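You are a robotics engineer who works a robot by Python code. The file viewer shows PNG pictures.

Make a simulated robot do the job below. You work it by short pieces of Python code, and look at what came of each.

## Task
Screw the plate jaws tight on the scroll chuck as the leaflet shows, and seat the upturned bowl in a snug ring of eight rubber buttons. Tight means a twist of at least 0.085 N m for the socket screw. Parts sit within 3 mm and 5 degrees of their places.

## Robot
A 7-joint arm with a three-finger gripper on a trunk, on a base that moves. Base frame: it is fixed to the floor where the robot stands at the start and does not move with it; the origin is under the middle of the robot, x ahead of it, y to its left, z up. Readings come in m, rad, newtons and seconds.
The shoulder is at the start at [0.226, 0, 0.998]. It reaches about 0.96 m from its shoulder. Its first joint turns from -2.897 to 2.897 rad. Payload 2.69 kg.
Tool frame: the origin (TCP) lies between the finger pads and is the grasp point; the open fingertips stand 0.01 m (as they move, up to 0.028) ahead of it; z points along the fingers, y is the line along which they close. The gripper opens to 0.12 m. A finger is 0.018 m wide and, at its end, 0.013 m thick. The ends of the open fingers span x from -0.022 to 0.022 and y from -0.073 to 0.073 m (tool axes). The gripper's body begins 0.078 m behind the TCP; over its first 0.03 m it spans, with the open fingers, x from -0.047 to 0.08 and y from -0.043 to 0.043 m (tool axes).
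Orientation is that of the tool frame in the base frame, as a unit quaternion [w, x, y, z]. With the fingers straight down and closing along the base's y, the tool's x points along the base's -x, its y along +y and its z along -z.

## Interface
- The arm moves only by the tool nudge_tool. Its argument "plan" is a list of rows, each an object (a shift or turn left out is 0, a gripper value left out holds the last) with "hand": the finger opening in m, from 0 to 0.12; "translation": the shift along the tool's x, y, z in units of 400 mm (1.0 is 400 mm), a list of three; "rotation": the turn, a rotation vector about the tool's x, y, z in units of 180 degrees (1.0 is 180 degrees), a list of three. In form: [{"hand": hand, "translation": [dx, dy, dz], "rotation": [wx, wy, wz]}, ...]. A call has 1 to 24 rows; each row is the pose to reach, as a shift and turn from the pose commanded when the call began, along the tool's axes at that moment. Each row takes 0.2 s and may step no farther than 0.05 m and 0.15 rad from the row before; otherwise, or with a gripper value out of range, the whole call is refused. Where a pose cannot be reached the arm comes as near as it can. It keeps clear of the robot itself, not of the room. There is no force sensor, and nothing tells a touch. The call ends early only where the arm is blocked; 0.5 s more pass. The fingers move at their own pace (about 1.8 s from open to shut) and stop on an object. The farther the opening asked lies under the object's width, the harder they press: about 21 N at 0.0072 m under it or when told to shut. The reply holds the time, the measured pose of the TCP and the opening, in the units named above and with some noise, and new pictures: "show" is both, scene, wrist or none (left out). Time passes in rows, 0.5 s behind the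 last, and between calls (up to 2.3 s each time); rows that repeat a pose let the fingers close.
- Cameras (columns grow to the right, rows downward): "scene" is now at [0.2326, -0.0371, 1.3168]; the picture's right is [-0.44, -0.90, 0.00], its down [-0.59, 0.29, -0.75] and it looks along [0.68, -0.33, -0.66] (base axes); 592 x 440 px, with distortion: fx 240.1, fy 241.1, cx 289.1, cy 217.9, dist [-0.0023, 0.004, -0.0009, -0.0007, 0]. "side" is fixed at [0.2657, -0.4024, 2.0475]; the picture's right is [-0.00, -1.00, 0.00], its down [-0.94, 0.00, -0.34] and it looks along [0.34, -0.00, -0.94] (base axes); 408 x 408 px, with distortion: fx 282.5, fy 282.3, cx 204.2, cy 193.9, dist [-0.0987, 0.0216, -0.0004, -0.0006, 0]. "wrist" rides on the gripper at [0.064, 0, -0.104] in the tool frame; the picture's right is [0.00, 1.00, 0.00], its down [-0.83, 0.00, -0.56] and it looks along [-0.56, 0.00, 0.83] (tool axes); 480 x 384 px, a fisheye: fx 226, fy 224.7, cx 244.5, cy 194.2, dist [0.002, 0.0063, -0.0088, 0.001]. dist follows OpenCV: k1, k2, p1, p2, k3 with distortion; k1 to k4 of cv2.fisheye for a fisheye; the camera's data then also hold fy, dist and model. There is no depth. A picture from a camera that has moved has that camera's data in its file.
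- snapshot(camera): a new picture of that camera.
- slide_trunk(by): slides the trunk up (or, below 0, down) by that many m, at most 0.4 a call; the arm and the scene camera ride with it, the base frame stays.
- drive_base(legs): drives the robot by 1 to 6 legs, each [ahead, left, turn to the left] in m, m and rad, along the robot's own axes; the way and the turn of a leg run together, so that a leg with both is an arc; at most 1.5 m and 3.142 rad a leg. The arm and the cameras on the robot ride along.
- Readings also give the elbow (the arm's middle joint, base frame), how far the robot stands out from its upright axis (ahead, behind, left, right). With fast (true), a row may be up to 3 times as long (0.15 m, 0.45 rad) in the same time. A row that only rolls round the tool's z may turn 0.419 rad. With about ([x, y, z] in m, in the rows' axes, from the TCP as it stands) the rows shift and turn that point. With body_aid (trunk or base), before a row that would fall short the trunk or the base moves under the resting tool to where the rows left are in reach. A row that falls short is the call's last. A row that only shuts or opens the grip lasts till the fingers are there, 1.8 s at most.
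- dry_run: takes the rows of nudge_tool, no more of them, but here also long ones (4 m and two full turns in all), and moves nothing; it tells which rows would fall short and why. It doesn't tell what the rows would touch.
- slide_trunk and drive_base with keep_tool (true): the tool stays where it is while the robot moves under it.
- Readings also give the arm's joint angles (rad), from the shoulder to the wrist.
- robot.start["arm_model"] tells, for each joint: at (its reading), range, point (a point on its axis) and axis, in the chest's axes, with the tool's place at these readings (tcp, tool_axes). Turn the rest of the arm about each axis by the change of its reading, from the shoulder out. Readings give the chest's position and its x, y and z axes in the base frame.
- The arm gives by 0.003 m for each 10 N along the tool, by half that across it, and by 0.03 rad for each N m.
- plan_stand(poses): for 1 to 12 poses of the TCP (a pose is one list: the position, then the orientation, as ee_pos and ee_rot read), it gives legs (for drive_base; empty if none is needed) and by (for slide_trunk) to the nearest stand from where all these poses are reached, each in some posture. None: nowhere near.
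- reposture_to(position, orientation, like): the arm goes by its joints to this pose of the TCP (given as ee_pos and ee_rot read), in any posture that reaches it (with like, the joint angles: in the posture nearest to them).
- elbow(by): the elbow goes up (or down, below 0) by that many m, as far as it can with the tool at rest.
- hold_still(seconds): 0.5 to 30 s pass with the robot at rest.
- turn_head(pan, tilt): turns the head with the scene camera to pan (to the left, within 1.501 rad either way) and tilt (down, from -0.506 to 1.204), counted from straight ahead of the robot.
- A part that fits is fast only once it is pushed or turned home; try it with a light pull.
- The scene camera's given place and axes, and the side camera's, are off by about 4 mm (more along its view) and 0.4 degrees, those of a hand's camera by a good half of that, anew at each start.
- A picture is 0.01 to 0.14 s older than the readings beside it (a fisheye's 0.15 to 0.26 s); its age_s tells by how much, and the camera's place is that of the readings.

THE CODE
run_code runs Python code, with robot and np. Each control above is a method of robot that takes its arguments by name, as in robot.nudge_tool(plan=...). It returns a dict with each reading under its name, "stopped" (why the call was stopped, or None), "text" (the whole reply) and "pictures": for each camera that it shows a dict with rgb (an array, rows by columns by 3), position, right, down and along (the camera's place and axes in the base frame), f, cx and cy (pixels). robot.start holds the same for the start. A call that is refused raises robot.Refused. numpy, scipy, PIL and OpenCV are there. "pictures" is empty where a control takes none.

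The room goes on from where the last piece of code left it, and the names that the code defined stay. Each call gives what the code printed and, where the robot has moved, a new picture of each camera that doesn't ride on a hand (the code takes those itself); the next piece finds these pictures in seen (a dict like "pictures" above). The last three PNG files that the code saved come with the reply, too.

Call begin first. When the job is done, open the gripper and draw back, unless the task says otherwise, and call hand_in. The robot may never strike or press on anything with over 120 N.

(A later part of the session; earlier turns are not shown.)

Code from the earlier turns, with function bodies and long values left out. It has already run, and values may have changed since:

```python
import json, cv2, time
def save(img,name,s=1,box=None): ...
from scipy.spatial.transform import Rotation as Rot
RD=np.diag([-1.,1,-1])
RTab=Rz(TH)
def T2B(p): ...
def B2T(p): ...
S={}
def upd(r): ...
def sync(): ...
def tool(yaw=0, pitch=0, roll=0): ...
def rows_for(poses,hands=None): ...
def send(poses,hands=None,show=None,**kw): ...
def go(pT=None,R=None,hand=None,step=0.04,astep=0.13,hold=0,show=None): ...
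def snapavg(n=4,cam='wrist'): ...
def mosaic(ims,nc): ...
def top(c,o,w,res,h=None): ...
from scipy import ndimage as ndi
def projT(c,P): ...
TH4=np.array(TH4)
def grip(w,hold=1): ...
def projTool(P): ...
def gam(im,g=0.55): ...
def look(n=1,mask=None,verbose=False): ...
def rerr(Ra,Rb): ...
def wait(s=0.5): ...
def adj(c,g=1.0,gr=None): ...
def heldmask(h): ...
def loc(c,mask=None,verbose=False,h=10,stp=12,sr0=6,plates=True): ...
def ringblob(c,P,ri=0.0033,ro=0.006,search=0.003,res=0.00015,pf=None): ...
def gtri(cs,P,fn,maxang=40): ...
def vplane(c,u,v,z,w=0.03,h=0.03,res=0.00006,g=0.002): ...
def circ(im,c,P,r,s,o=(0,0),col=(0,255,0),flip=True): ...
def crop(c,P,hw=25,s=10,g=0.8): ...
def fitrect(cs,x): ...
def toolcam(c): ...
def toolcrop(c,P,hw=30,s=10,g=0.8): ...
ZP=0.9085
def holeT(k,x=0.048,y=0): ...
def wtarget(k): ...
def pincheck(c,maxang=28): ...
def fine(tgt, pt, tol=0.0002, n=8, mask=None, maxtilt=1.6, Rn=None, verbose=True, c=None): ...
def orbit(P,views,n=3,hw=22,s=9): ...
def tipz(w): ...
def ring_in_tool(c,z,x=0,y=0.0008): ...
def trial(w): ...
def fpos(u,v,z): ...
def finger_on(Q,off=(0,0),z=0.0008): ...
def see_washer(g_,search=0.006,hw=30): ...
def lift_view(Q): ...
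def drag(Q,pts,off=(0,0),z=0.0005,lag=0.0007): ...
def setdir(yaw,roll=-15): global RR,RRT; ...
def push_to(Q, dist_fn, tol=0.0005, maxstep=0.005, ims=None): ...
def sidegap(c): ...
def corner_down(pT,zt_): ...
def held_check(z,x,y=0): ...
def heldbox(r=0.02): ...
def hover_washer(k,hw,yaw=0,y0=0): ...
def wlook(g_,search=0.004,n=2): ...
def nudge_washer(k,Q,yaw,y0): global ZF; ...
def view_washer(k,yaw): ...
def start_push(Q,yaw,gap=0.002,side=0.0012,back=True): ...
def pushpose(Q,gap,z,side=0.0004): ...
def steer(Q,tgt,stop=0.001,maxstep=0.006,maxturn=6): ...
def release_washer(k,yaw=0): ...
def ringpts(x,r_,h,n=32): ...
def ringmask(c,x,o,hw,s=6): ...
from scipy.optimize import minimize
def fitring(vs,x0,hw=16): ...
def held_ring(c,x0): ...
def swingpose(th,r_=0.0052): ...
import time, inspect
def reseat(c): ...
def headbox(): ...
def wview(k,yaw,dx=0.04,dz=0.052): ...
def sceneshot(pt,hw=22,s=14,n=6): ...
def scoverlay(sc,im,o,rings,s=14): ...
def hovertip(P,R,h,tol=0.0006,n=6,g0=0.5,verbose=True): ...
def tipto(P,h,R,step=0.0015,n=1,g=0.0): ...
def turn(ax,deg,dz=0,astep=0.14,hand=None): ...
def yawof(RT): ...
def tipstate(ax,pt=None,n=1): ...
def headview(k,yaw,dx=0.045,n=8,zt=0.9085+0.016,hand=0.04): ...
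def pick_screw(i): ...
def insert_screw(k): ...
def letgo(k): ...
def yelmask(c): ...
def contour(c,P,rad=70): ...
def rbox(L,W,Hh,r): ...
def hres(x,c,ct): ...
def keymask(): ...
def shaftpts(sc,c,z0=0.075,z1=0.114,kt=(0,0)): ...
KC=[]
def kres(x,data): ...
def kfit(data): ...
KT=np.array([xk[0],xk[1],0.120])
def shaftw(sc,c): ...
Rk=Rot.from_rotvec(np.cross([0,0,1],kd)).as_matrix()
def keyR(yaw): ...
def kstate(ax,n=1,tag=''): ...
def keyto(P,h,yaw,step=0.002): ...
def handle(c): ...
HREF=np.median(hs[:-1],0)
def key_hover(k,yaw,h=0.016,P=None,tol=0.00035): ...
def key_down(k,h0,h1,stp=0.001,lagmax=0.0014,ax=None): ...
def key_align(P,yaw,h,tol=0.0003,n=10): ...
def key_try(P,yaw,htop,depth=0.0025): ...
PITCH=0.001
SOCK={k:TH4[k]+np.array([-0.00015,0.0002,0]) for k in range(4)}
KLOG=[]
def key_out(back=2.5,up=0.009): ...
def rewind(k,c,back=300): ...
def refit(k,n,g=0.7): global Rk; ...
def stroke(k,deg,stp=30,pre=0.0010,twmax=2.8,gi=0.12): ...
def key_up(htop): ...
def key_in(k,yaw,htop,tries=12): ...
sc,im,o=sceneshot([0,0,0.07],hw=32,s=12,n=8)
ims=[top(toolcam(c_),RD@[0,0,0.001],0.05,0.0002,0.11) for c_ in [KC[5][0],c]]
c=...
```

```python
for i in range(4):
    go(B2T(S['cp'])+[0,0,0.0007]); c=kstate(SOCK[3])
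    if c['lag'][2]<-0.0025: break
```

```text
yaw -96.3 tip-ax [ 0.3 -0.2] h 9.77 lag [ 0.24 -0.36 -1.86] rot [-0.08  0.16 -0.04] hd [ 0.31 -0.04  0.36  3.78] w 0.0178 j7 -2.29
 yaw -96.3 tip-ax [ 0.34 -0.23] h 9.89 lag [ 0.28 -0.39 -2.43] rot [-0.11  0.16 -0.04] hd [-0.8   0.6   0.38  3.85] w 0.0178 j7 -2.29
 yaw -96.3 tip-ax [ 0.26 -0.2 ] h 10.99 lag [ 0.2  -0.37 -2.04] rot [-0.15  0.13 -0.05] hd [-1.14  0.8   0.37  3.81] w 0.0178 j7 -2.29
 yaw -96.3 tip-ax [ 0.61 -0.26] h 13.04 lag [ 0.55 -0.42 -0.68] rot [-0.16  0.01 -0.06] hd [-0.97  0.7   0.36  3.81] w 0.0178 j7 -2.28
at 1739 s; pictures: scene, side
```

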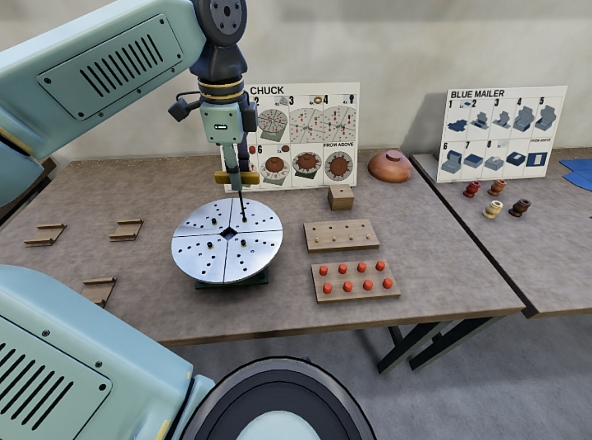

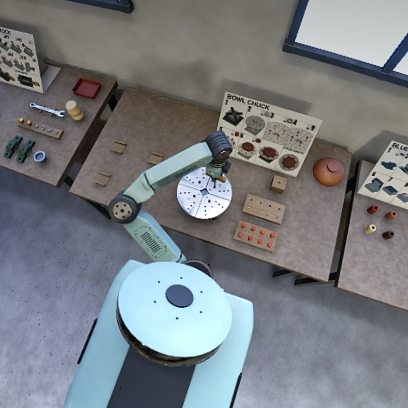

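```python
go(B2T(S['cp'])+[0,0,0.02],step=0.005)
def key_cal(y0=270):
    global Rk,HREF
    KC2=[]
    for yaw in ((270,180,90,0) if y0>135 else (0,90,180,270)):
        go([0.72,-0.30,1.115],tool(yaw),step=0.03); wait(1); c=look(3,mask=keymask()); sc=snapavg(5,'scene'); KC2.append((c,sc)); adj(c,0.5)
    x=kfit([(c,sc,shaftpts(sc,c)) for c,sc in KC2]); KT[:2]=x[:2]
    kd=np.array([KT[0]/0.11,KT[1]/0.11,1]); kd/=np.linalg.norm(kd); Rk=Rot.from_rotvec(np.cross([0,0,1],kd)).as_matrix()
    hs=np.array([handle(c_) for c_,sc_ in KC2]); print(hs); HREF=np.median(hs,0)
key_cal()
KT[2]=0.1235
P=holeT(3,0.062,0); keyto(P,0.06,0,0.025); keyto(P,0.02,0,0.015); c=kstate(P,2); adj(c,0.7)
keyto(P,0.005,0,0.004); c=kstate(P); adj(c,0.5)
for h in np.arange(0.002,-0.0051,-0.001):
    keyto(P,h,0); c=kstate(P)
    if c['lag'][2]>0.0014: break
KT[2]+=c['tip'][2]-ZP; print(KT); go(B2T(S['cp'])+[0,0,0.02],step=0.004)
```

```text
tip [-1.1542 -1.3304] [ 0.0006  0.0005 -1.4966 -0.006 ]
[(16, np.float64(0.14), np.float64(0.08)), (17, np.float64(-0.12), np.float64(0.08)), (17, np.float64(0.1), np.float64(0.07)), (16, np.float64(-0.11), np.float64(0.06))]
[[  0.8622   0.0348  44.8119 -39.3985]
 [ -0.1339   0.4576  44.8782 -39.3831]
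 [  0.0922   0.2089  44.8828 -39.305 ]
 [ -0.4508   0.5849  44.8538 -39.5527]]
 yaw 0.1 tip-ax [ 0.19 -0.81] h 19.31 lag [ 0.19 -0.81 -0.69] rot [-0.17 -0.2   0.06] hd [-0.52  0.33 -1.14 -0.3 ] w 0.0178 j7 2.25
 yaw 0.1 tip-ax [ 0.68 -0.  ] h 6.47 lag [ 0.68 -0.    1.47] rot [-0.16 -0.19  0.06] hd [-1.14  0.68 -0.99 -0.48] w 0.0178 j7 2.25
 yaw 0.0 tip-ax [-0.3   0.24] h 2.29 lag [-0.3   0.24  0.29] rot [-0.12  0.29  0.05] hd [-0.32  0.23 -1.23 -0.34] w 0.0178 j7 2.25
 yaw 0.0 tip-ax [-0.28  0.22] h 1.13 lag [-0.28  0.22  0.13] rot [-0.11  0.27  0.05] hd [-0.3   0.23 -1.21 -0.35] w 0.0178 j7 2.25
 yaw 0.0 tip-ax [-0.28  0.24] h 0.06 lag [-0.28  0.24  0.06] rot [-0.13  0.3   0.04] hd [-0.41  0.28 -1.04 -0.27] w 0.0178 j7 2.25
 yaw 0.0 tip-ax [-0.28  0.19] h 0.01 lag [-0.28  0.19  1.01] rot [-0.11  0.24  0.05] hd [-1.07  0.65 -1.13 -0.44] w 0.0178 j7 2.25
 yaw 0.0 tip-ax [-0.29  0.21] h 0.01 lag [-0.29  0.21  2.01] rot [-0.    0.06  0.01] hd [-0.32  0.23 -0.99 -0.38] w 0.0178 j7 2.25
[-0.0012 -0.0013  0.1235]
at 1766 s; pictures: scene, side
```

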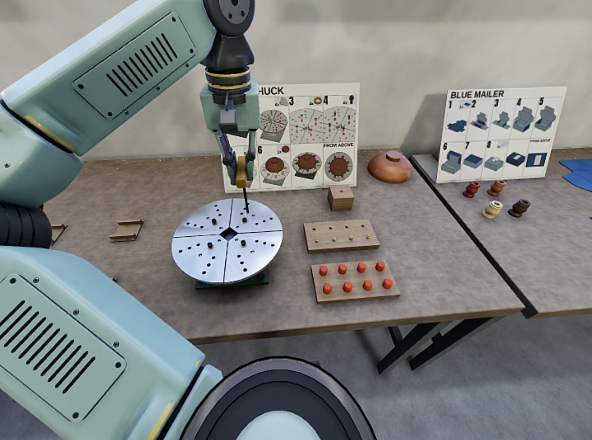

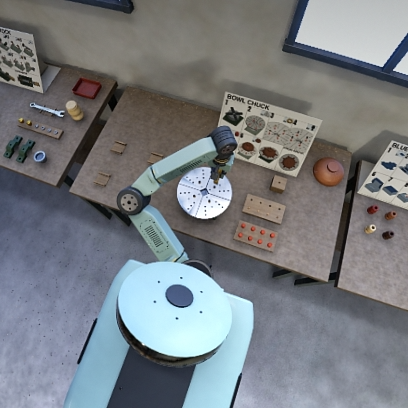

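```python
def keymask():
    m=np.ones((384,480),np.uint8); cv2.fillConvexPoly(m,cv2.convexHull(np.round(projTool([[x,y,z] for x in(-0.05,0.05) for y in(-0.016,0.016) for z in (-0.008,0.03)])).astype(np.int32)),0); return m
def wiggle(a=0.7,yw=1.5):
    tipB=S['cp']+S['cR']@KT; R0=S['cR'].copy(); ps=[]
    for i in range(1,13):
        an=i*np.pi/4; r_=np.radians(a)*min(i/4,1); Rn=Rot.from_rotvec([r_*np.cos(an),r_*np.sin(an),np.radians(yw)*np.sin(an*1.5)]).as_matrix()@R0; ps.append((tipB-Rn@KT,Rn))
    send(ps+[(tipB-R0@KT,R0)])
def key_out(k,c,back=2.0):
    hb=c['tip'][2]-ZP; AX=B2T(S['cp']+S['cR']@KT); turn(AX,back); go(B2T(S['cp'])+[0,0,c['lag'][2]+0.0012]); lag0=0
    for i in range(14):
        c=kstate(SOCK[k],tag='out')
        if c['tip'][2]-ZP>hb+0.0042: break
        if c['lag'][2]<-0.0014: wiggle(0.6+0.05*i)
        if c['lag'][2]>-0.0020: go(B2T(S['cp'])+[0,0,0.001 if c['lag'][2]<-0.0008 else 0.0016])
    else: raise RuntimeError('key stuck')
    go(B2T(S['cp'])+[0,0,0.004],step=0.002)
def rewind(k,c,back=300):
    hb=c['tip'][2]-ZP; y=c['yaw']; key_out(k,c); AX=B2T(S['cp']+S['cR']@KT); turn(AX,back); yaw=(y+2+back+60)%360-60
    wait(0.5); adj(look(mask=keymask()),0.7); keyto(SOCK[k],hb+0.0036+0.0025,yaw); return key_in(k,yaw,hb+0.0036)
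def key_goto(k,yaw,y0,h=0.022):
    t=B2T(S['cp']+S['cR']@KT); n=int(np.ceil(abs(yaw-y0)/100)) or 1
    for j in range(1,n+1): keyto(t+(SOCK[k]-t)*j/n,h,y0+(yaw-y0)*j/n,0.02)
    wait(0.5); adj(look(mask=keymask()),0.7)
SOCK[3]=TH4[3]+[-0.0002,0.0002,0]
key_goto(3,264.5,0); keyto(SOCK[3],0.0088+0.003,264.5,0.004)
c=key_in(3,264.5,0.0088)
d,c,res_=stroke(3,300,stp=15)
```

```text
align 6 e [0.19 0.22 0.06] tilt [ 0.34  0.01 -0.12]
 yaw -95.4 tip-ax [-0.45 -0.1 ] h 6.01 lag [-0.26  0.11 -0.29] rot [0.03 0.05 0.01] hd [ 1.49 -0.72 -0.19 -0.23] w 0.0178 j7 -2.28
 yaw -95.4 tip-ax [-0.42 -0.11] h 5.26 lag [-0.22  0.11 -0.04] rot [ 0.31 -0.01  0.01] hd [ 1.44 -0.69 -0.18 -0.14] w 0.0178 j7 -2.28
 yaw -95.4 tip-ax [-0.44 -0.11] h 5.35 lag [-0.25  0.1   1.05] rot [ 0.23 -0.04 -0.  ] hd [ 1.49 -0.7  -0.21 -0.16] w 0.0178 j7 -2.28
 15 yaw -110.7 tip-ax [-0.34  0.09] h 5.43 lag [-0.14  0.31  1.17] rot [ 0.38 -0.22 -0.26] hd [ 0.51 -0.15 -0.19 -0.24] w 0.0178 j7 -2.05
 30 yaw -125.6 tip-ax [-0.63  0.04] h 5.26 lag [-0.46  0.21  0.94] rot [ 0.39 -0.05 -0.21] hd [ 0.06  0.04 -0.18 -0.05] w 0.0178 j7 -1.81
 45 yaw -140.7 tip-ax [-0.65  0.2 ] h 5.20 lag [-0.48  0.33  0.96] rot [ 0.4  -0.19 -0.3 ] hd [ 0.05  0.02 -0.17  0.02] w 0.0178 j7 -1.57
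 60 yaw -155.8 tip-ax [-0.57  0.26] h 5.12 lag [-0.4   0.36  0.95] rot [ 0.63  0.12 -0.37] hd [ 0.09 -0.04 -0.17  0.13] w 0.0178 j7 -1.29
 75 yaw -170.5 tip-ax [-0.55  0.1 ] h 4.96 lag [-0.39  0.16  0.86] rot [ 0.56 -0.04 -0.13] hd [ 0.15 -0.03 -0.19  0.17] w 0.0178 j7 -1.03
 90 yaw 174.5 tip-ax [-0.58 -0.03] h 4.76 lag [-0.43  0.01  0.78] rot [ 0.81 -0.01 -0.15] hd [ 0.11  0.   -0.17 -0.05] w 0.0178 j7 -0.78
105 yaw 159.6 tip-ax [-0.59 -0.17] h 4.70 lag [-0.44 -0.13  0.9 ] rot [ 0.79  0.12 -0.06] hd [ 0.15  0.02 -0.16  0.04] w 0.0178 j7 -0.52
120 yaw 144.3 tip-ax [-0.67 -0.07] h 4.88 lag [-0.51 -0.03  1.18] rot [ 0.72 -0.14 -0.36] hd [ 0.23 -0.04 -0.12  0.17] w 0.0178 j7 -0.24
135 yaw 129.3 tip-ax [-0.7  0.1] h 4.78 lag [-0.54  0.14  1.01] rot [ 0.77 -0.08 -0.34] hd [ 0.26 -0.06 -0.14  0.2 ] w 0.0178 j7 0.01
150 yaw 114.5 tip-ax [-0.52  0.16] h 4.72 lag [-0.35  0.19  0.99] rot [ 0.75 -0.03 -0.13] hd [ 0.25 -0.04 -0.18 -0.26] w 0.0178 j7 0.27
165 yaw 99.2 tip-ax [-0.39 -0.11] h 4.60 lag [-0.23 -0.1   0.91] rot [ 0.72 -0.26 -0.38] hd [ 0.2   0.   -0.17 -0.59] w 0.0178 j7 0.55
180 yaw 84.3 tip-ax [-0.24 -0.29] h 4.45 lag [-0.1  -0.27  0.87] rot [ 0.55 -0.42 -0.34] hd [ 0.33 -0.11 -0.11 -0.89] w 0.0178 j7 0.81
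195 yaw 69.3 tip-ax [ 0.22 -0.8 ] h 4.39 lag [ 0.34 -0.78  0.93] rot [ 0.46 -0.31 -0.27] hd [ 0.23 -0.16 -0.26 -0.44] w 0.0178 j7 1.06
210 yaw 54.4 tip-ax [ 0.05 -1.11] h 4.56 lag [ 0.14 -1.05  1.18] rot [ 0.28 -0.3  -0.2 ] hd [ 0.1  -0.12 -0.4  -0.73] w 0.0178 j7 1.32
225 yaw 39.4 tip-ax [-0.26 -1.38] h 4.43 lag [-0.19 -1.27  0.99] rot [ 0.33 -0.12 -0.25] hd [ 0.02 -0.11 -0.75 -1.04] w 0.0178 j7 1.59
240 yaw 24.3 tip-ax [-0.62 -1.26] h 4.36 lag [-0.55 -1.11  0.96] rot [ 0.3  -0.23 -0.3 ] hd [-0.64  0.26 -0.83 -1.02] w 0.0178 j7 1.84
255 yaw 9.2 tip-ax [-0.89 -1.04] h 4.35 lag [-0.8  -0.85  1.02] rot [ 0.41  0.11 -0.36] hd [-0.35  0.14 -0.95 -0.75] w 0.0178 j7 2.10
270 yaw -5.6 tip-ax [-1.12 -0.68] h 4.22 lag [-1.01 -0.47  0.92] rot [ 0.25  0.1  -0.22] hd [-0.25  0.14 -1.05 -0.98] w 0.0178 j7 2.36
285 yaw -20.6 tip-ax [-1.25 -0.24] h 4.37 lag [-1.1  -0.05  1.15] rot [ 0.27  0.44 -0.25] hd [ 0.22 -0.1  -1.03 -1.08] w 0.0178 j7 2.61
300 yaw -35.7 tip-ax [-0.91  0.14] h 4.43 lag [-0.73  0.31  1.17] rot [ 0.54  0.29 -0.34] hd [ 0.1  -0.   -0.84 -1.24] w 0.0178 j7 2.84
at 1817 s; pictures: scene, side
```

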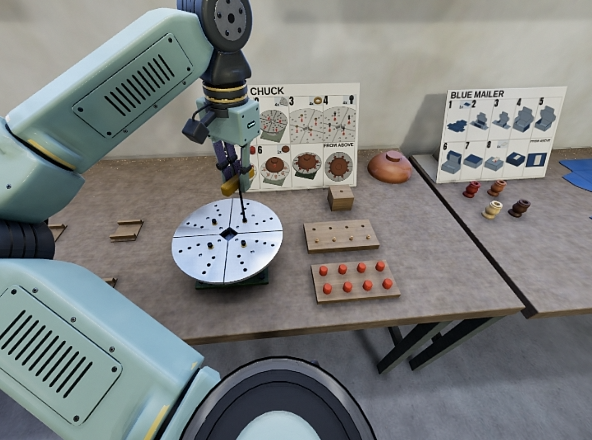

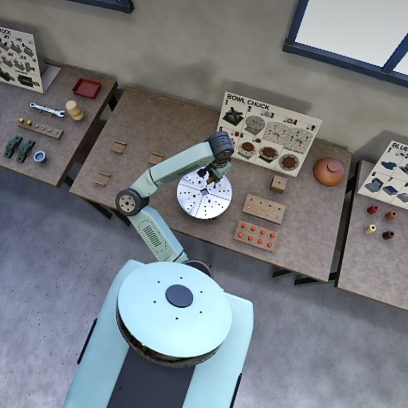

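```python
def stroke(k,deg,stp=30,pre=0.0010,twmax=2.8):
    done=0; c=None
    while done<deg-1e-6:
        d=min(stp,deg-done)
        if S['q'][6]+np.radians(d)>2.97: break
        AX=B2T(S['cp']+S['cR']@KT); dz=-PITCH*d/360+(0 if c is None else 0.5*np.clip(c['lag'][2]-pre,-0.0005,0.0005))
        turn(AX,-d,dz); done+=d; c=kstate(SOCK[k],tag='%3d'%done); KLOG.append((k,c['yaw'],c['tip'].copy(),c['hd'].copy(),c['rot'].copy(),S['w']))
        if abs(c['hd'][0])>twmax or S['w']>0.0190: print('resistance'); return done,c,True
    return done,c,False
refit(3,20,0.5)
c=rewind(3,c); d,c,res_=stroke(3,300,stp=10)
```

```text
a turn about the tool's z of: [5.411, -0.175]
trunk travel left (down, up): [-0.571, 0.042]
robot x, y, heading: [0.101, -0.2969, -0.33]
stands out: [0.671, 0.306, 0.356, 0.306]
chest position: [0.2201, -0.3334, 0.9947]
chest axes: [[0.9468, -0.3217, 0.0017], [0.3217, 0.9468, 0.0001], [-0.0017, 0.0004, 1.0]]
head pan, tilt: [-0.099, 0.798]
off by [-0.0023 -0.0002  0.0141] 
 t: 1836.8
ee_pos: [0.708, -0.4437, 1.0447]
ee_rot: [0.002, 0.835, 0.55, 0.013]
gripper_width: 0.0178
joint angles: [-1.215, 2.054, 1.129, 1.855, 0.991, 1.806, -2.313]
elbow: [0.5371, -0.1443, 1.1747]
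joints allow a turn about the tool's z of: [5.411, -0.349]
trunk travel left (down, up): [-0.571, 0.042]
robot x, y, heading: [0.101, -0.2969, -0.33]
stands out: [0.671, 0.306, 0.356, 0.306]
chest position: [0.2202, -0.3329, 0.9936]
chest axes: [[0.9469, -0.3217, 0.002], [0.3217, 0.9469, 0.0], [-0.0019, 0.0006, 1.0]]
head pan, tilt: [-0.099, 0.798]
off by [-0.0003 -0.0007  0.0138] 
 t: 1837.9
ee_pos: [0.7098, -0.445, 1.0428]
ee_rot: [-0.003, 0.834, 0.552, 0.012]
gripper_width: 0.0178
joint angles: [-1.21, 2.056, 1.138, 1.852, 0.993, 1.812, -2.311]
elbow: [0.5396, -0.1449, 1.177]
joints allow a turn about the tool's z of: [5.411, -0.349]
trunk travel left (down, up): [-0.571, 0.042]
robot x, y, heading: [0.101, -0.2969, -0.33]
stands out: [0.673, 0.306, 0.356, 0.306]
chest position: [0.2204, -0.3329, 0.9934]
chest axes: [[0.9469, -0.3216, 0.0018], [0.3216, 0.9469, 0.0], [-0.0017, 0.0006, 1.0]]
head pan, tilt: [-0.099, 0.798]
off by [-0.001  -0.0015  0.0129] 
 t: 1839.0
ee_pos: [0.7086, -0.4466, 1.0415]
ee_rot: [0.0, 0.834, 0.551, 0.012]
gripper_width: 0.0178
joint angles: [-1.21, 2.054, 1.136, 1.857, 0.991, 1.806, -2.316]
elbow: [0.5395, -0.1433, 1.1726]
joints allow a turn about the tool's z of: [5.411, -0.349]
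trunk travel left (down, up): [-0.571, 0.042]
robot x, y, heading: [0.101, -0.2969, -0.33]
stands out: [0.672, 0.306, 0.356, 0.306]
chest position: [0.2203, -0.333, 0.9934]
chest axes: [[0.9468, -0.3218, 0.0018], [0.3218, 0.9468, 0.0001], [-0.0017, 0.0005, 1.0]]
head pan, tilt: [-0.099, 0.798]
off by [-0.0007 -0.002   0.0126] 
 t: 1839.7
ee_pos: [0.7088, -0.4468, 1.0413]
ee_rot: [0.001, 0.834, 0.552, 0.01]
gripper_width: 0.0178
joint angles: [-1.21, 2.053, 1.136, 1.855, 0.99, 1.805, -2.316]
elbow: [0.5392, -0.1458, 1.1746]
joints allow a turn about the tool's z of: [5.411, -0.349]
trunk travel left (down, up): [-0.571, 0.042]
robot x, y, heading: [0.101, -0.2969, -0.33]
stands out: [0.673, 0.306, 0.356, 0.306]
chest position: [0.2203, -0.333, 0.9934]
chest axes: [[0.9468, -0.3217, 0.0018], [0.3217, 0.9468, 0.0001], [-0.0017, 0.0005, 1.0]]
head pan, tilt: [-0.099, 0.798]
off by [-0.0008 -0.0024  0.0125] 
 t: 1840.5
ee_pos: [0.7088, -0.4468, 1.0413]
ee_rot: [0.001, 0.834, 0.552, 0.01]
gripper_width: 0.0178
joint angles: [-1.21, 2.053, 1.136, 1.855, 0.99, 1.805, -2.316]
elbow: [0.5379, -0.1493, 1.1723]
joints allow a turn about the tool's z of: [5.411, -0.349]
trunk travel left (down, up): [-0.571, 0.042]
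robot x, y, heading: [0.101, -0.2969, -0.33]
stands out: [0.673, 0.306, 0.356, 0.306]
chest position: [0.2203, -0.333, 0.9934]
chest axes: [[0.9468, -0.3217, 0.0018], [0.3217, 0.9468, 0.0001], [-0.0017, 0.0005, 1.0]]
head pan, tilt: [-0.099, 0.798]
 align 9 e [-0.02  0.43  0.18] tilt [-0.16  0.08 -0.09]
 yaw -93.7 tip-ax [ 0.4  -0.05] h 6.60 lag [0.38 0.38 1.07] rot [-0.08  0.01 -0.01] hd [ 1.53 -0.78 -0.5  -2.25] w 0.0178 j7 -2.31
 yaw -93.7 tip-ax [ 0.53 -0.42] h 6.07 lag [0.51 0.01 1.54] rot [-0.08  0.05 -0.01] hd [ 1.53 -0.79 -0.57 -2.97] w 0.0178 j7 -2.32
 yaw -93.7 tip-ax [0.24 0.06] h 4.59 lag [0.22 0.49 1.07] rot [-0.06 -0.02 -0.03] hd [ 1.58 -0.85 -0.57 -4.27] w 0.0176 j7 -2.32
 10 yaw -103.8 tip-ax [ 0.35 -0.76] h 4.09 lag [ 0.33 -0.33  0.59] rot [-0.33  0.13 -0.17] hd [-1.08  0.68 -0.68 -4.6 ] w 0.0176 j7 -2.16
 20 yaw -114.0 tip-ax [-0.19 -0.77] h 3.82 lag [-0.21 -0.34  0.55] rot [-0.19  0.24 -0.32] hd [ 0.3  -0.12 -0.76 -4.75] w 0.0176 j7 -2.00
 30 yaw -123.8 tip-ax [ 0.22 -0.9 ] h 3.56 lag [ 0.19 -0.47  0.54] rot [-0.54  0.38 -0.16] hd [-0.31  0.28 -0.66 -5.24] w 0.0176 j7 -1.84
 40 yaw -133.9 tip-ax [-0.14 -1.13] h 3.27 lag [-0.16 -0.7   0.51] rot [-0.26  0.11 -0.24] hd [-0.26  0.22 -0.8  -5.36] w 0.0176 j7 -1.68
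 50 yaw -143.6 tip-ax [ 0.13 -0.74] h 2.71 lag [ 0.11 -0.31  0.22] rot [-0.07  0.44  0.02] hd [-0.29  0.22 -0.75 -5.79] w 0.0176 j7 -1.51
 60 yaw -153.6 tip-ax [ 0.22 -0.5 ] h 2.36 lag [ 0.2  -0.08  0.15] rot [-0.21  0.31  0.1 ] hd [ 0.06  0.04 -0.71 -6.03] w 0.0176 j7 -1.32
 70 yaw -163.9 tip-ax [ 0.28 -0.93] h 2.27 lag [ 0.26 -0.5   0.33] rot [-0.16  0.   -0.21] hd [ 0.05  0.11 -0.78 -6.24] w 0.0176 j7 -1.16
 80 yaw -173.8 tip-ax [ 0.21 -0.63] h 1.79 lag [ 0.19 -0.21  0.13] rot [-0.27  0.19 -0.16] hd [ 0.02  0.06 -0.8  -6.64] w 0.0176 j7 -0.97
 90 yaw 176.0 tip-ax [-0.07 -0.99] h 1.32 lag [-0.09 -0.57 -0.06] rot [-0.08  0.29 -0.34] hd [ 0.    0.11 -0.72 -6.88] w 0.0176 j7 -0.81
100 yaw 166.2 tip-ax [ 1.61 -1.02] h 0.47 lag [ 1.59 -0.6  -0.63] rot [-0.52  0.1  -0.11] hd [ 0.06  0.02 -0.79 -8.07] w 0.0176 j7 -0.62
110 yaw 156.1 tip-ax [ 0.97 -1.48] h 0.24 lag [ 0.94 -1.05 -0.58] rot [-0.24 -0.19 -0.28] hd [-0.06  0.09 -0.74 -8.54] w 0.0176 j7 -0.46
120 yaw 146.0 tip-ax [ 0.72 -1.19] h -0.22 lag [ 0.69 -0.76 -0.77] rot [-0.09  0.03 -0.36] hd [-0.03  0.02 -0.72 -9.02] w 0.0176 j7 -0.27
130 yaw 136.1 tip-ax [ 0.97 -1.4 ] h -0.48 lag [ 0.95 -0.97 -0.75] rot [-0.33  0.17 -0.28] hd [ 0.15 -0.12 -0.7  -9.22] w 0.0176 j7 -0.09
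140 yaw 126.1 tip-ax [ 1.04 -1.78] h -0.77 lag [ 1.02 -1.35 -0.76] rot [-0.43  0.11 -0.21] hd [ 0.15 -0.12 -0.76 -9.6 ] w 0.0176 j7 0.08
150 yaw 116.2 tip-ax [ 1.  -2.8] h -1.18 lag [ 0.98 -2.37 -0.89] rot [-0.57  0.26 -0.11] hd [ 0.22 -0.17 -0.77 -9.9 ] w 0.0176 j7 0.26
160 yaw 106.2 tip-ax [ 0.35 -2.51] h -1.33 lag [ 0.32 -2.08 -0.76] rot [-0.56  0.22 -0.18] hd [ 0.13 -0.14 -0.9  -9.93] w 0.0176 j7 0.42
170 yaw 96.1 tip-ax [ 0.5  -2.26] h -1.79 lag [ 0.48 -1.83 -0.94] rot [-0.44  0.07 -0.27] hd [  0.2   -0.3   -0.91 -10.  ] w 0.0176 j7 0.61
180 yaw 86.2 tip-ax [-0.16 -2.49] h -2.00 lag [-0.19 -2.06 -0.88] rot [-0.61  0.26 -0.17] hd [  0.18  -0.25  -0.95 -10.19] w 0.0176 j7 0.77
190 yaw 76.0 tip-ax [-0.04 -2.26] h -2.65 lag [-0.06 -1.83 -1.25] rot [-0.45  0.18 -0.35] hd [  0.25  -0.36  -0.92 -10.28] w 0.0176 j7 0.96
200 yaw 66.0 tip-ax [-0.15 -1.99] h -2.84 lag [-0.17 -1.56 -1.17] rot [-0.6   0.26 -0.37] hd [  0.05  -0.26  -0.89 -10.19] w 0.0176 j7 1.12
210 yaw 55.9 tip-ax [-0.84 -1.65] h -3.12 lag [-0.86 -1.22 -1.16] rot [-0.27  0.55 -0.4 ] hd [ -0.02  -0.17  -0.92 -10.32] w 0.0176 j7 1.31
220 yaw 46.1 tip-ax [-0.98 -1.32] h -3.40 lag [-1.   -0.89 -1.16] rot [-0.28  0.51 -0.26] hd [ -0.08  -0.14  -1.29 -10.47] w 0.0176 j7 1.46
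230 yaw 36.1 tip-ax [-0.57 -1.15] h -3.75 lag [-0.6  -0.72 -1.24] rot [-0.28  0.38 -0.2 ] hd [-0.27 -0.09 -1.57 -0.15] w 0.0176 j7 1.65
code136:8: RuntimeWarning: invalid value encountered in scalar divide
  w=g[lo:hi+1]-0.5*g[i]; return (w*np.arange(lo,hi+1)).sum()/w.sum()
240 yaw 26.2 tip-ax [-0.62 -1.54] h -3.98 lag [-0.64 -1.11 -1.19] rot [-0.41  0.26 -0.16] hd [-0.52 -0.08 -1.68   nan] w 0.0176 j7 1.82
250 yaw 16.1 tip-ax [-0.72 -1.07] h -4.17 lag [-0.75 -0.64 -1.11] rot [-0.05  0.26 -0.2 ] hd [-0.55  0.01 -1.67 -1.93] w 0.0176 j7 1.99
260 yaw 6.2 tip-ax [-0.62 -1.03] h -4.34 lag [-0.64 -0.6  -0.99] rot [ 0.02  0.59 -0.17] hd [ -0.44  -0.06  -1.82 -10.51] w 0.0176 j7 2.16
270 yaw -3.7 tip-ax [-0.14 -0.73] h -4.59 lag [-0.16 -0.31 -0.97] rot [-0.33  0.38 -0.05] hd [-0.33 -0.1  -1.94 -0.26] w 0.0176 j7 2.33
280 yaw -13.8 tip-ax [-0.18 -0.7 ] h -4.81 lag [-0.2  -0.27 -0.91] rot [-0.16  0.45 -0.18] hd [-0.23 -0.19 -2.13   nan] w 0.0176 j7 2.49
290 yaw -23.8 tip-ax [ 0.21 -0.55] h -5.22 lag [ 0.19 -0.12 -1.04] rot [-0.31  0.14 -0.13] hd [-0.25 -0.15 -2.14   nan] w 0.0171 j7 2.68
300 yaw -33.9 tip-ax [ 0.22 -0.31] h -5.47 lag [ 0.2   0.11 -1.01] rot [-0.2   0.12 -0.29] hd [-0.23 -0.17 -2.06 -4.64] w 0.0173 j7 2.84
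at 1881 s; pictures: scene, side
```

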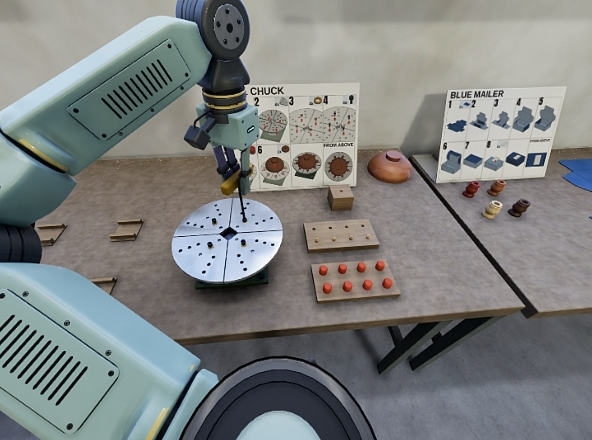

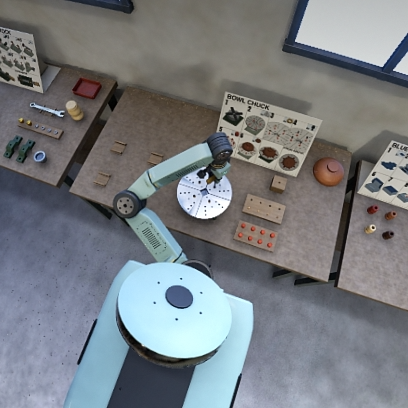

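```python
for i in range(10):
    go(B2T(S['cp'])+[0,0,0.0015]) if False else send([(S['cp']+[0,0,0.0015],S['cR'])]); wait(0.5); c=look(mask=keymask()); t=c['T']+c['TR']@KT
    print(i,np.round((t-SOCK[3])[:2]*1e3,2),'h %.2f'%((t[2]-ZP)*1e3),S['w'],np.round(rerr(c['TR'],RTab.T@keyR(yawof(c['TR']))),2)); S['cp'][2]=c['T'][2]
    if i==0: h_0=t[2]
    if t[2]>h_0+0.0010: break
sc,im,o=sceneshot([0,0,0.06],hw=36,s=11,n=8)
save(im,'a.png'); save(c['rgb'][::-1,::-1],'b.png',2)
```

```text
0 [ 0.21 -0.37] h -5.45 0.0173 [-0.07  0.39  0.01]
1 [ 0.22 -0.38] h -5.46 0.0173 [-0.09  0.22  0.  ]
2 [ 0.17 -0.43] h -5.48 0.0173 [0.11 0.27 0.01]
3 [ 0.1  -0.47] h -5.42 0.0173 [-0.08  0.31  0.01]
4 [ 0.06 -0.47] h -5.36 0.0173 [-0.17  0.74  0.01]
5 [ 0.12 -0.48] h -5.43 0.0173 [-0.22  0.69  0.01]
6 [ 0.12 -0.48] h -5.38 0.0173 [-0.27  0.67  0.01]
7 [ 0.03 -0.7 ] h -4.48 0.0173 [-0.38  0.73  0.  ]
8 [ 0.05 -0.65] h -2.52 0.0173 [-0.39  0.71  0.  ]
at 1890 s; pictures: scene, side, a.png, b.png
```

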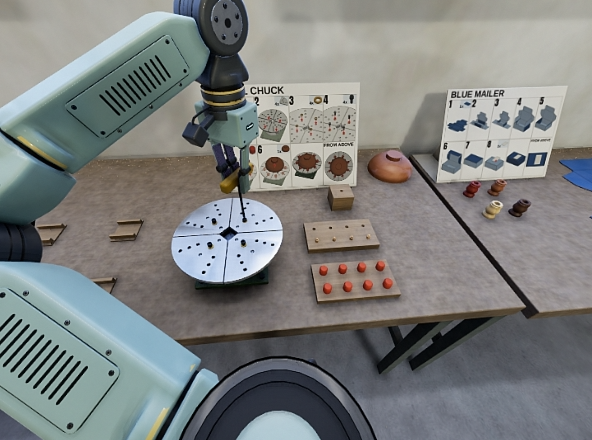

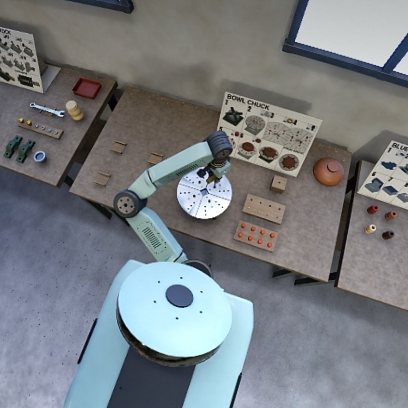

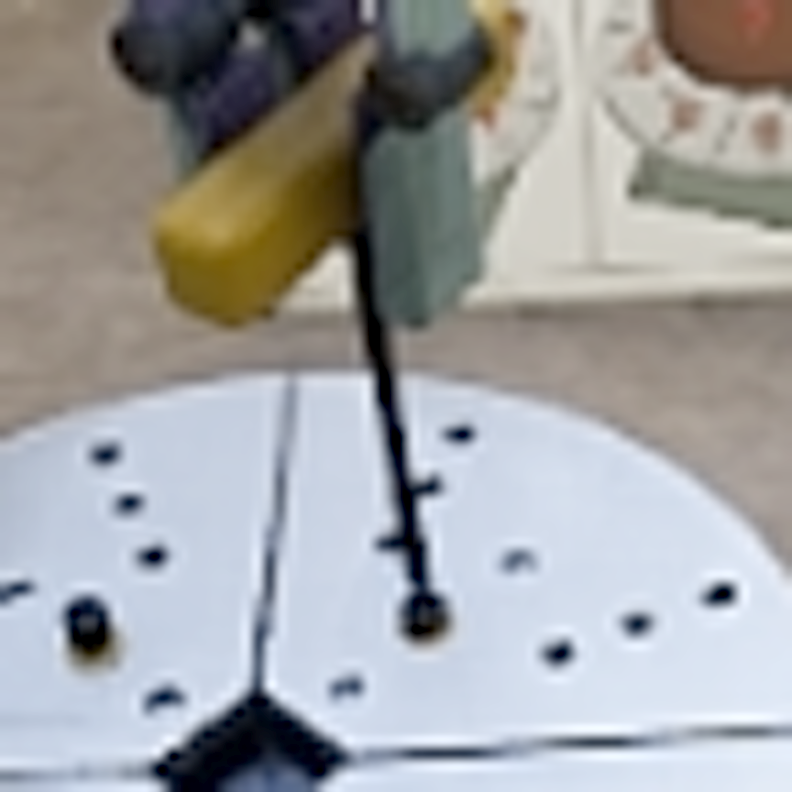

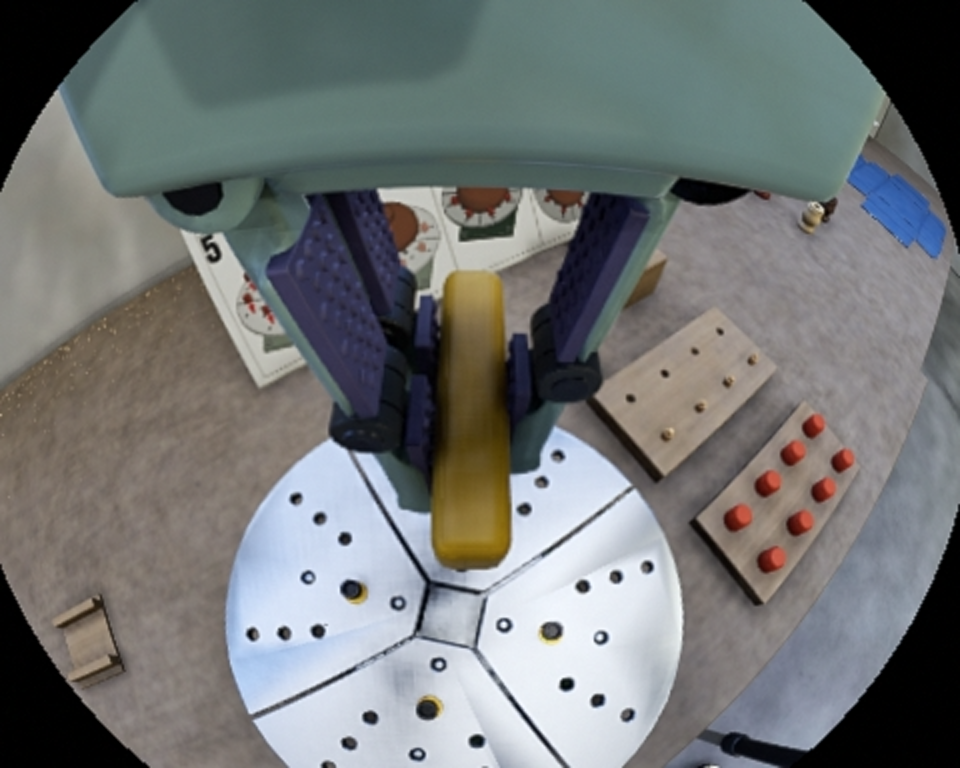

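```python
print(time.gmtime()[3:5])
adj(look(mask=keymask()))
go(B2T(S['cp'])+[0,0,0.004],step=0.001); wait(0.5); c=look(mask=keymask()); print((c['T']-B2T(S['cp']))*1e3)
go(B2T(S['cp'])+[0,0,0.025],step=0.004)
def keymask():
    m=np.ones((384,480),np.uint8); cv2.fillConvexPoly(m,cv2.convexHull(np.round(projTool([[x,y,z] for x in(-0.05,0.05) for y in(-0.016,0.016) for z in (-0.018,0.03)])).astype(np.int32)),0); return m
def handle(c):
    ct=toolcam(c); res=0.0002; im=top(ct,RD@[0,0,0.001],0.04,res,0.14).astype(float); ye=ndi.gaussian_filter(im[...,1]-im[...,2],1.5)
    ny,nx=ye.shape; X=(np.arange(ny)-(ny-1)/2)*res; Y=-(np.arange(nx)-(nx-1)/2)*res; out=[]
    def pk(g):
        i=np.argmax(g); lo=i; hi=i
        if g[i]<=0: return np.nan
        while lo>0 and g[lo-1]>0.5*g[i]: lo-=1
        while hi<len(g)-1 and g[hi+1]>0.5*g[i]: hi+=1
        w=g[lo:hi+1]-0.5*g[i]; return (w*np.arange(lo,hi+1)).sum()/w.sum()
    for xa,xb in ((0.028,0.038),(-0.034,-0.024)):
        G=np.gradient(ye[(X>xa)&(X<xb)],axis=1); e=(np.nanmedian([pk(g) for g in G])+np.nanmedian([pk(-g) for g in G]))/2; out.append(-(e-(nx-1)/2)*res)
    ends=[]
    for y_,sg in ((out[0],-1),(out[1],1)):
        G=sg*np.gradient(ye[:,np.abs(Y-y_)<0.003],axis=0)*((np.abs(X)>0.028)&(np.abs(X)<(0.05 if sg<0 else 0.068))&(X*sg<0))[:,None]; ends.append((np.nanmedian([pk(g) for g in G.T])-(ny-1)/2)*res)
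    return np.array([np.degrees((out[0]-out[1])/0.062),(out[0]+out[1])/2*1e3,ends[0]*1e3,ends[1]*1e3])
def shaftpts(sc,c,z0=0.065,z1=0.100,kt=(0,0)):
    g=(sc['rgb'].astype(float)).mean(2); f=lambda z:projT(sc,c['T']+c['TR']@np.array([kt[0],kt[1],z]))
    a,b=f(z0),f(z1); out=[]
    for r_ in range(int(np.ceil(a[1])),int(b[1])+1):
        u=a[0]+(b[0]-a[0])*(r_-a[1])/(b[1]-a[1]); u0=int(round(u)); k=u0-5+np.argmin(g[r_,u0-5:u0+5])
        seg=g[r_,k-4:k+5]; bg=np.linspace(seg[0],seg[-1],9); d=1-seg/bg; d[[0,-1]]=0
        out.append((k-4+(d*np.arange(9)).sum()/d.sum(),r_))
    return np.array(out)
go([0.76,-0.25,1.10],tool(0),step=0.03)
key_cal(0)
c=look(3,mask=keymask()); sc,im,o=sceneshot([0,0,0.06],hw=50,s=8,n=6)
save(scoverlay(sc,im,o,[((0,0,z),0.0025) for z in (0.10,0.11,0.12)],8),'a.png')
```

```text
(4, 52)
[-0.5809 -1.1326 -0.2872]
tip [-3.6212  1.0435] [-0.0004  0.0012 -1.5087 -0.008 ]
[(15, np.float64(-0.14), np.float64(0.07)), (15, np.float64(0.17), np.float64(0.08)), (16, np.float64(-0.19), np.float64(0.11)), (15, np.float64(0.15), np.float64(0.06))]
[[ -0.1434   0.0766  43.8167 -53.6559]
 [  0.1086  -0.0992  43.8516 -53.5308]
 [  0.005    0.0682  43.8475 -53.421 ]
 [  1.995   -0.8938  42.9342 -53.6078]]
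at 1909 s; pictures: scene, side, a.png
```

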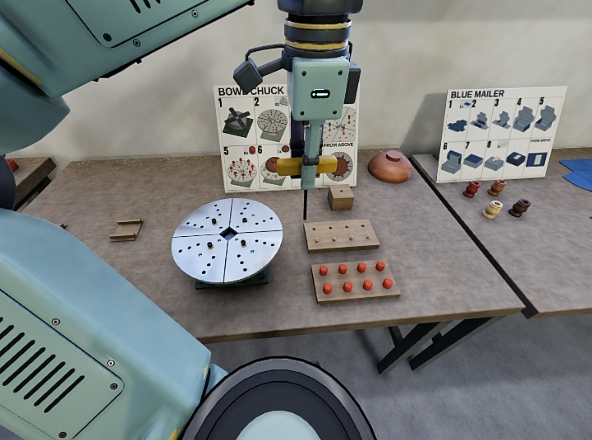

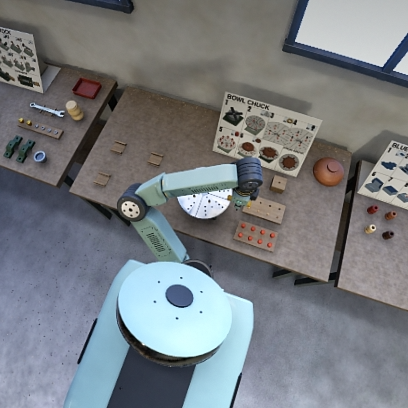

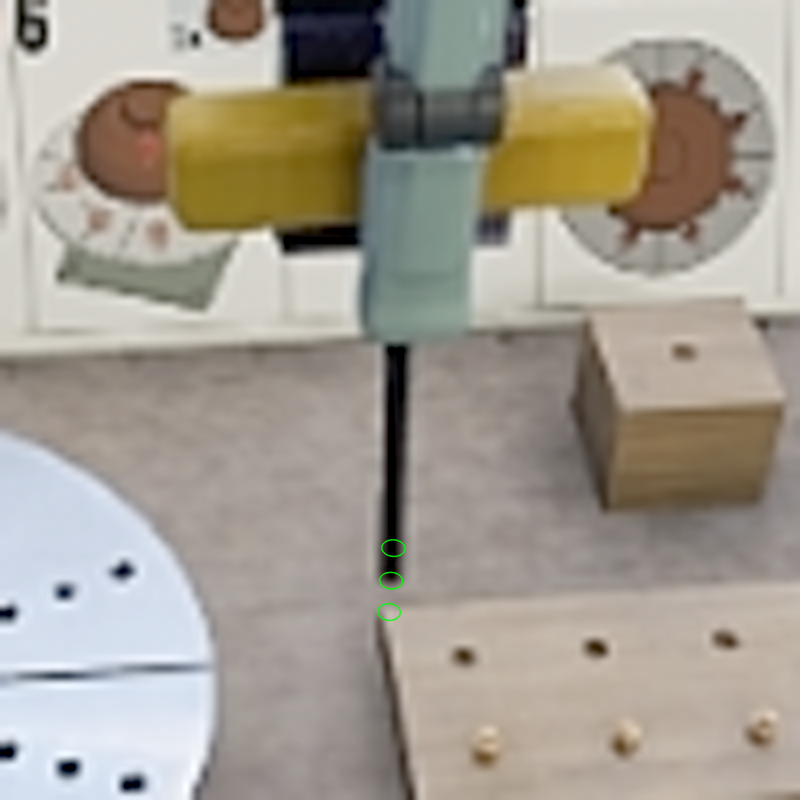

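```python
def send(poses,hands=None,show=None,**kw):
    if show: kw['show']=show
    r=upd(robot.nudge_tool(plan=rows_for(poses,hands),**kw))
    S['cp'],S['cR']=poses[-1][0].copy(),poses[-1][1].copy()
    e=np.linalg.norm(S['p']-S['cp'])
    if r.get('stopped') or e>S.get('lim',0.006):
        print('off by',B2T(S['p']-S['cp']),r.get('stopped'),r['text'][:200] if r.get('stopped') else ''); S['bad']=True
        if r.get('stopped'): sync()
        raise RuntimeError('move fell short')
    S['bad']=False
    return r
def key_align(P,yaw,h,tol=0.0003,n=10):
    RT=RTab.T@keyR(yaw); zs=0
    for i in range(n):
        wait(0.5); c=look(mask=keymask()); t=c['T']+c['TR']@KT; e=np.r_[(P-t)[:2],ZP+h-t[2]]; ea=rerr(RT,c['TR'])
        if np.hypot(*e[:2])<tol and abs(e[2])<0.0007 and np.abs(ea[:2]).max()<0.6 and abs(ea[2])<1: break
        if i==n-1: break
        zs+=0.6*e[2]
        if zs<-0.003: raise RuntimeError('blocked while aligning')
        dR=Rot.from_rotvec(T2B(np.radians(ea)*[0.4,0.4,0.8])).as_matrix(); tipB=S['cp']+S['cR']@KT+T2B(e*0.6); Rn=dR@S['cR']
        send([(tipB-Rn@KT,Rn)])
    print(' align',i,'e',np.round(e*1e3,2),'tilt',np.round(ea,2)); adj(c,1.0); return c
KB=np.array([0.9531,-0.4489,0.869])
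def key_return(y0):
    t=B2T(S['cp']+S['cR']@KT); keyto(t,0.085,y0,0.02); n=int(np.ceil(abs(90-y0)/100)) or 1
    for j in range(1,n+1): keyto(t+(KB-t)*j/n*0.6,0.085,y0+(90-y0)*j/n,0.025)
    keyto(KB,0.06,90,0.025); wait(0.5); adj(look(mask=keymask(),verbose=True),0.8)
    keyto(KB,0.869+0.02-ZP,90,0.015); wait(0.5); adj(look(mask=keymask()),0.6); keyto(KB,0.869+0.006-ZP,90,0.005)
    c=key_align(KB,90,0.869+0.005-ZP,tol=0.0004)
    for z in (0.870,0.8675,0.865,0.860,0.850,0.840,0.830,0.8265,0.8245,0.8235,0.8225,0.8215):
        keyto(KB,z-ZP,90,0.003); c=kstate(KB,tag='%.4f'%z)
        if c['lag'][2]>0.0015: break
    return c
KT[2]=0.1105
c=key_return(270)
sc,im,o=sceneshot([0,0,0.05],hw=30,s=12,n=4); save(im,'a.png')
```

```text
loc n 223 0 mad 0.064 d [-0.0554 -0.3791  0.3396] [ 0.1721 -0.0767  0.0006] sig [0.1228 0.2859 0.1663]
 align 1 e [-0.32  0.23 -0.1 ] tilt [-0.13 -0.39  0.33]
0.8700 yaw 90.2 tip-ax [-0.4  -0.93] h -37.65 lag [-0.4  -0.93  0.85] rot [-0.31 -0.1   0.19] hd [-0.17  0.17  0.05  0.06] w 0.0173 j7 0.50
0.8675 yaw 90.2 tip-ax [-0.11 -0.74] h -40.72 lag [-0.11 -0.74  0.28] rot [-0.32 -0.2   0.21] hd [-0.18  0.18  0.06  0.09] w 0.0173 j7 0.50
0.8650 yaw 90.2 tip-ax [-0.3   0.08] h -43.87 lag [-0.3   0.08 -0.37] rot [-0.25 -0.32  0.23] hd [-0.16  0.19  0.05  0.07] w 0.0173 j7 0.49
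0.8600 yaw 90.2 tip-ax [-0.31  0.01] h -48.72 lag [-0.31  0.01 -0.22] rot [-0.3  -0.16  0.19] hd [-0.13  0.2   0.04  0.06] w 0.0173 j7 0.49
0.8500 yaw 90.2 tip-ax [ 0.04 -0.34] h -58.05 lag [ 0.04 -0.34  0.45] rot [-0.24 -0.16  0.2 ] hd [-0.11  0.2   0.03  0.07] w 0.0173 j7 0.48
0.8400 yaw 90.2 tip-ax [ 0.12 -0.43] h -67.83 lag [ 0.12 -0.43  0.67] rot [-0.22 -0.1   0.21] hd [-12.37   6.85   0.04  10.13] w 0.0173 j7 0.48
0.8300 yaw 90.2 tip-ax [ 0.2 -0.5] h -78.68 lag [ 0.2  -0.5  -0.18] rot [-0.35 -0.07  0.18] hd [-12.33   6.83   0.01  10.37] w 0.0173 j7 0.48
0.8265 yaw 90.2 tip-ax [ 0.18 -0.45] h -82.45 lag [ 0.18 -0.45 -0.45] rot [-0.07 -0.08  0.23] hd [-0.21  0.27  0.03  0.1 ] w 0.0173 j7 0.47
0.8245 yaw 90.2 tip-ax [ 0.16 -0.44] h -83.64 lag [ 0.16 -0.44  0.36] rot [-0.25 -0.08  0.21] hd [-0.19  0.26  0.04  0.04] w 0.0173 j7 0.47
0.8235 yaw 90.2 tip-ax [ 0.18 -0.47] h -83.90 lag [ 0.18 -0.47  1.1 ] rot [-0.25 -0.12  0.19] hd [-0.18  0.26  0.04  0.05] w 0.0173 j7 0.47
0.8225 yaw 90.2 tip-ax [ 0.16 -0.47] h -84.00 lag [ 0.16 -0.47  2.  ] rot [-0.33 -0.18  0.2 ] hd [-0.25  0.29  0.04  0.06] w 0.0173 j7 0.47
at 1935 s; pictures: scene, side, a.png
```

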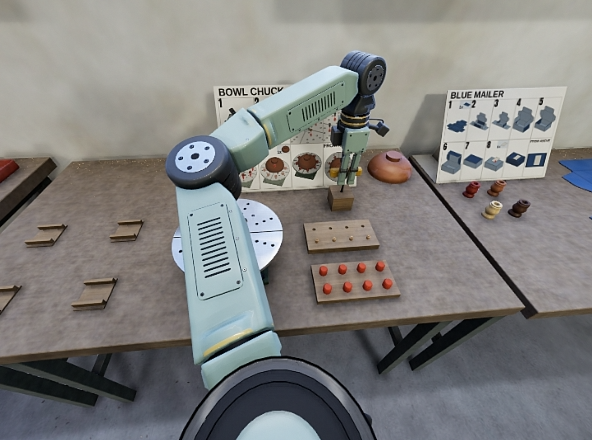

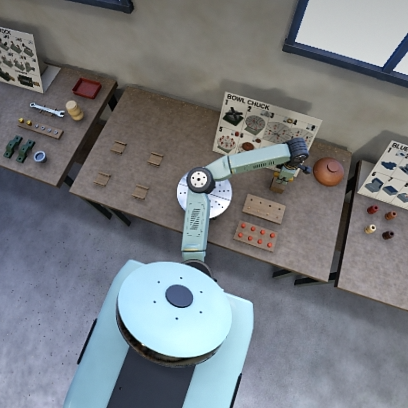

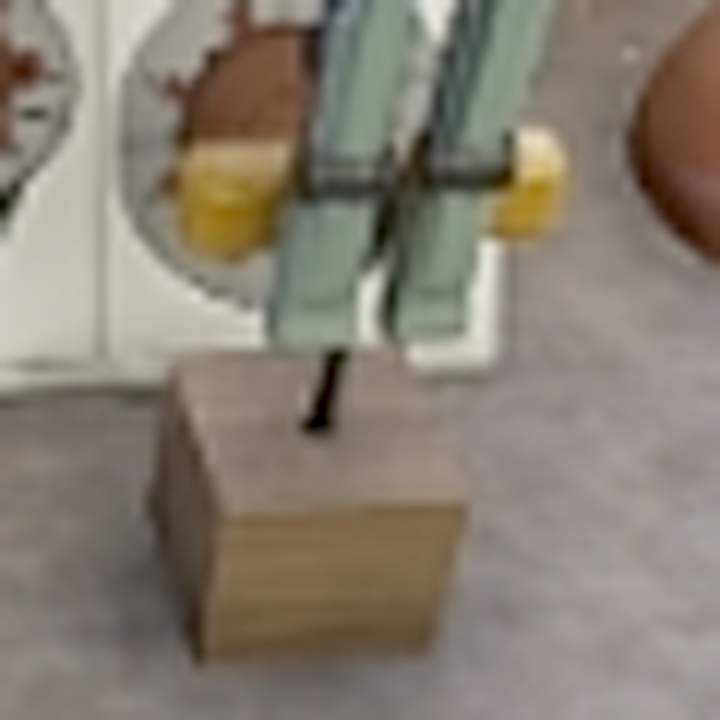

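```python
go(B2T(S['cp'])+[0,0,0.0016]); grip(0.022,2); grip(0.04,2); go(B2T(S['cp'])+[0,0,0.03],step=0.008); go(B2T(S['cp'])+[0,0,0.04],step=0.02); wait(0.7)
ck=look(3,verbose=True); adj(ck)
go([0.85,-0.28,1.0],tool(45),step=0.03); go([0.83,-0.2,0.98],tool(0),step=0.03)
def hexfit(c,k,zt):
    P=np.array([TH4[k][0],TH4[k][1],zt]); res=0.0001; im=top(c,P,0.016,res).astype(np.float32).mean(2); n=im.shape[0]; c0=(n-1)/2
    an=np.arange(72)*np.pi/36
    def ring(x,r): return ndi.map_coordinates(im,[c0-(x[0]+r*np.cos(an))/res,c0-(x[1]+r*np.sin(an))/res],order=1,mode='nearest')
    def sc_(x,ph):
        rr=lambda af:af/np.cos((an-ph)%(np.pi/3)-np.pi/6)
        return (ring(x,rr(0.00275))-0.5*ring(x,rr(0.0018))-0.5*ring(x,rr(0.0036))).mean()
    best=min(((sc_((a,b),ph),a,b,ph) for a in np.arange(-12,13,2)*1e-4 for b in np.arange(-12,13,2)*1e-4 for ph in np.arange(6)*np.pi/18))
    s=minimize(lambda y:sc_(y[:2]*1e-3,y[2]*0.3),[best[1]*1e3,best[2]*1e3,best[3]/0.3],method='Nelder-Mead',options=dict(xatol=0.005,fatol=1e-3,initial_simplex=np.array([best[1]*1e3,best[2]*1e3,best[3]/0.3])+np.r_[[[0,0,0]],np.eye(3)*0.15]))
    x=s.x[:2]*1e-3; ph=s.x[2]*0.3
    v=gam(top(c,P,0.016,0.00005),0.5).copy(); pts=np.array([[159.5-(x[1]+0.0032*np.sin(ph+j*np.pi/3))/0.00005,159.5-(x[0]+0.0032*np.cos(ph+j*np.pi/3))/0.00005] for j in range(6)])
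    for p_ in pts: cv2.circle(v,tuple(np.round(p_).astype(int)),2,(255,0,0),-1)
    return P+np.r_[x,0],(np.degrees(ph)+30)%60-30,s.fun,v
ims=[]
for k in (3,0,1,2):
    c=headview(k,0,0.062,n=8); P,ph,sc_,v=hexfit(c,k,ZP+(0.008 if k==3 else 0.0111)); print(k,(P-TH4[k])[:2]*1e3,ph,sc_); ims.append(v)
save(mosaic(ims,4),'a.png'); save(ck['rgb'][::-1,::-1],'b.png',1.5)
```

```text
loc n 260 0 mad 0.097 d [-0.6819  0.935  -0.0451] [ 0.028  -0.1328 -0.0216] sig [0.0641 0.0646 0.0425]
3 [-1.0116 -0.85  ] -9.803456937090715 -19.88323974609375
0 [ 1.2319 -0.5968] 18.20744106150572 -20.679121017456055
1 [1.2543 1.3637] -26.8247266379611 -21.70267105102539
2 [-1.3952  0.8495] -12.702401646961277 -24.14830780029297
at 1952 s; pictures: scene, side, a.png, b.png
```

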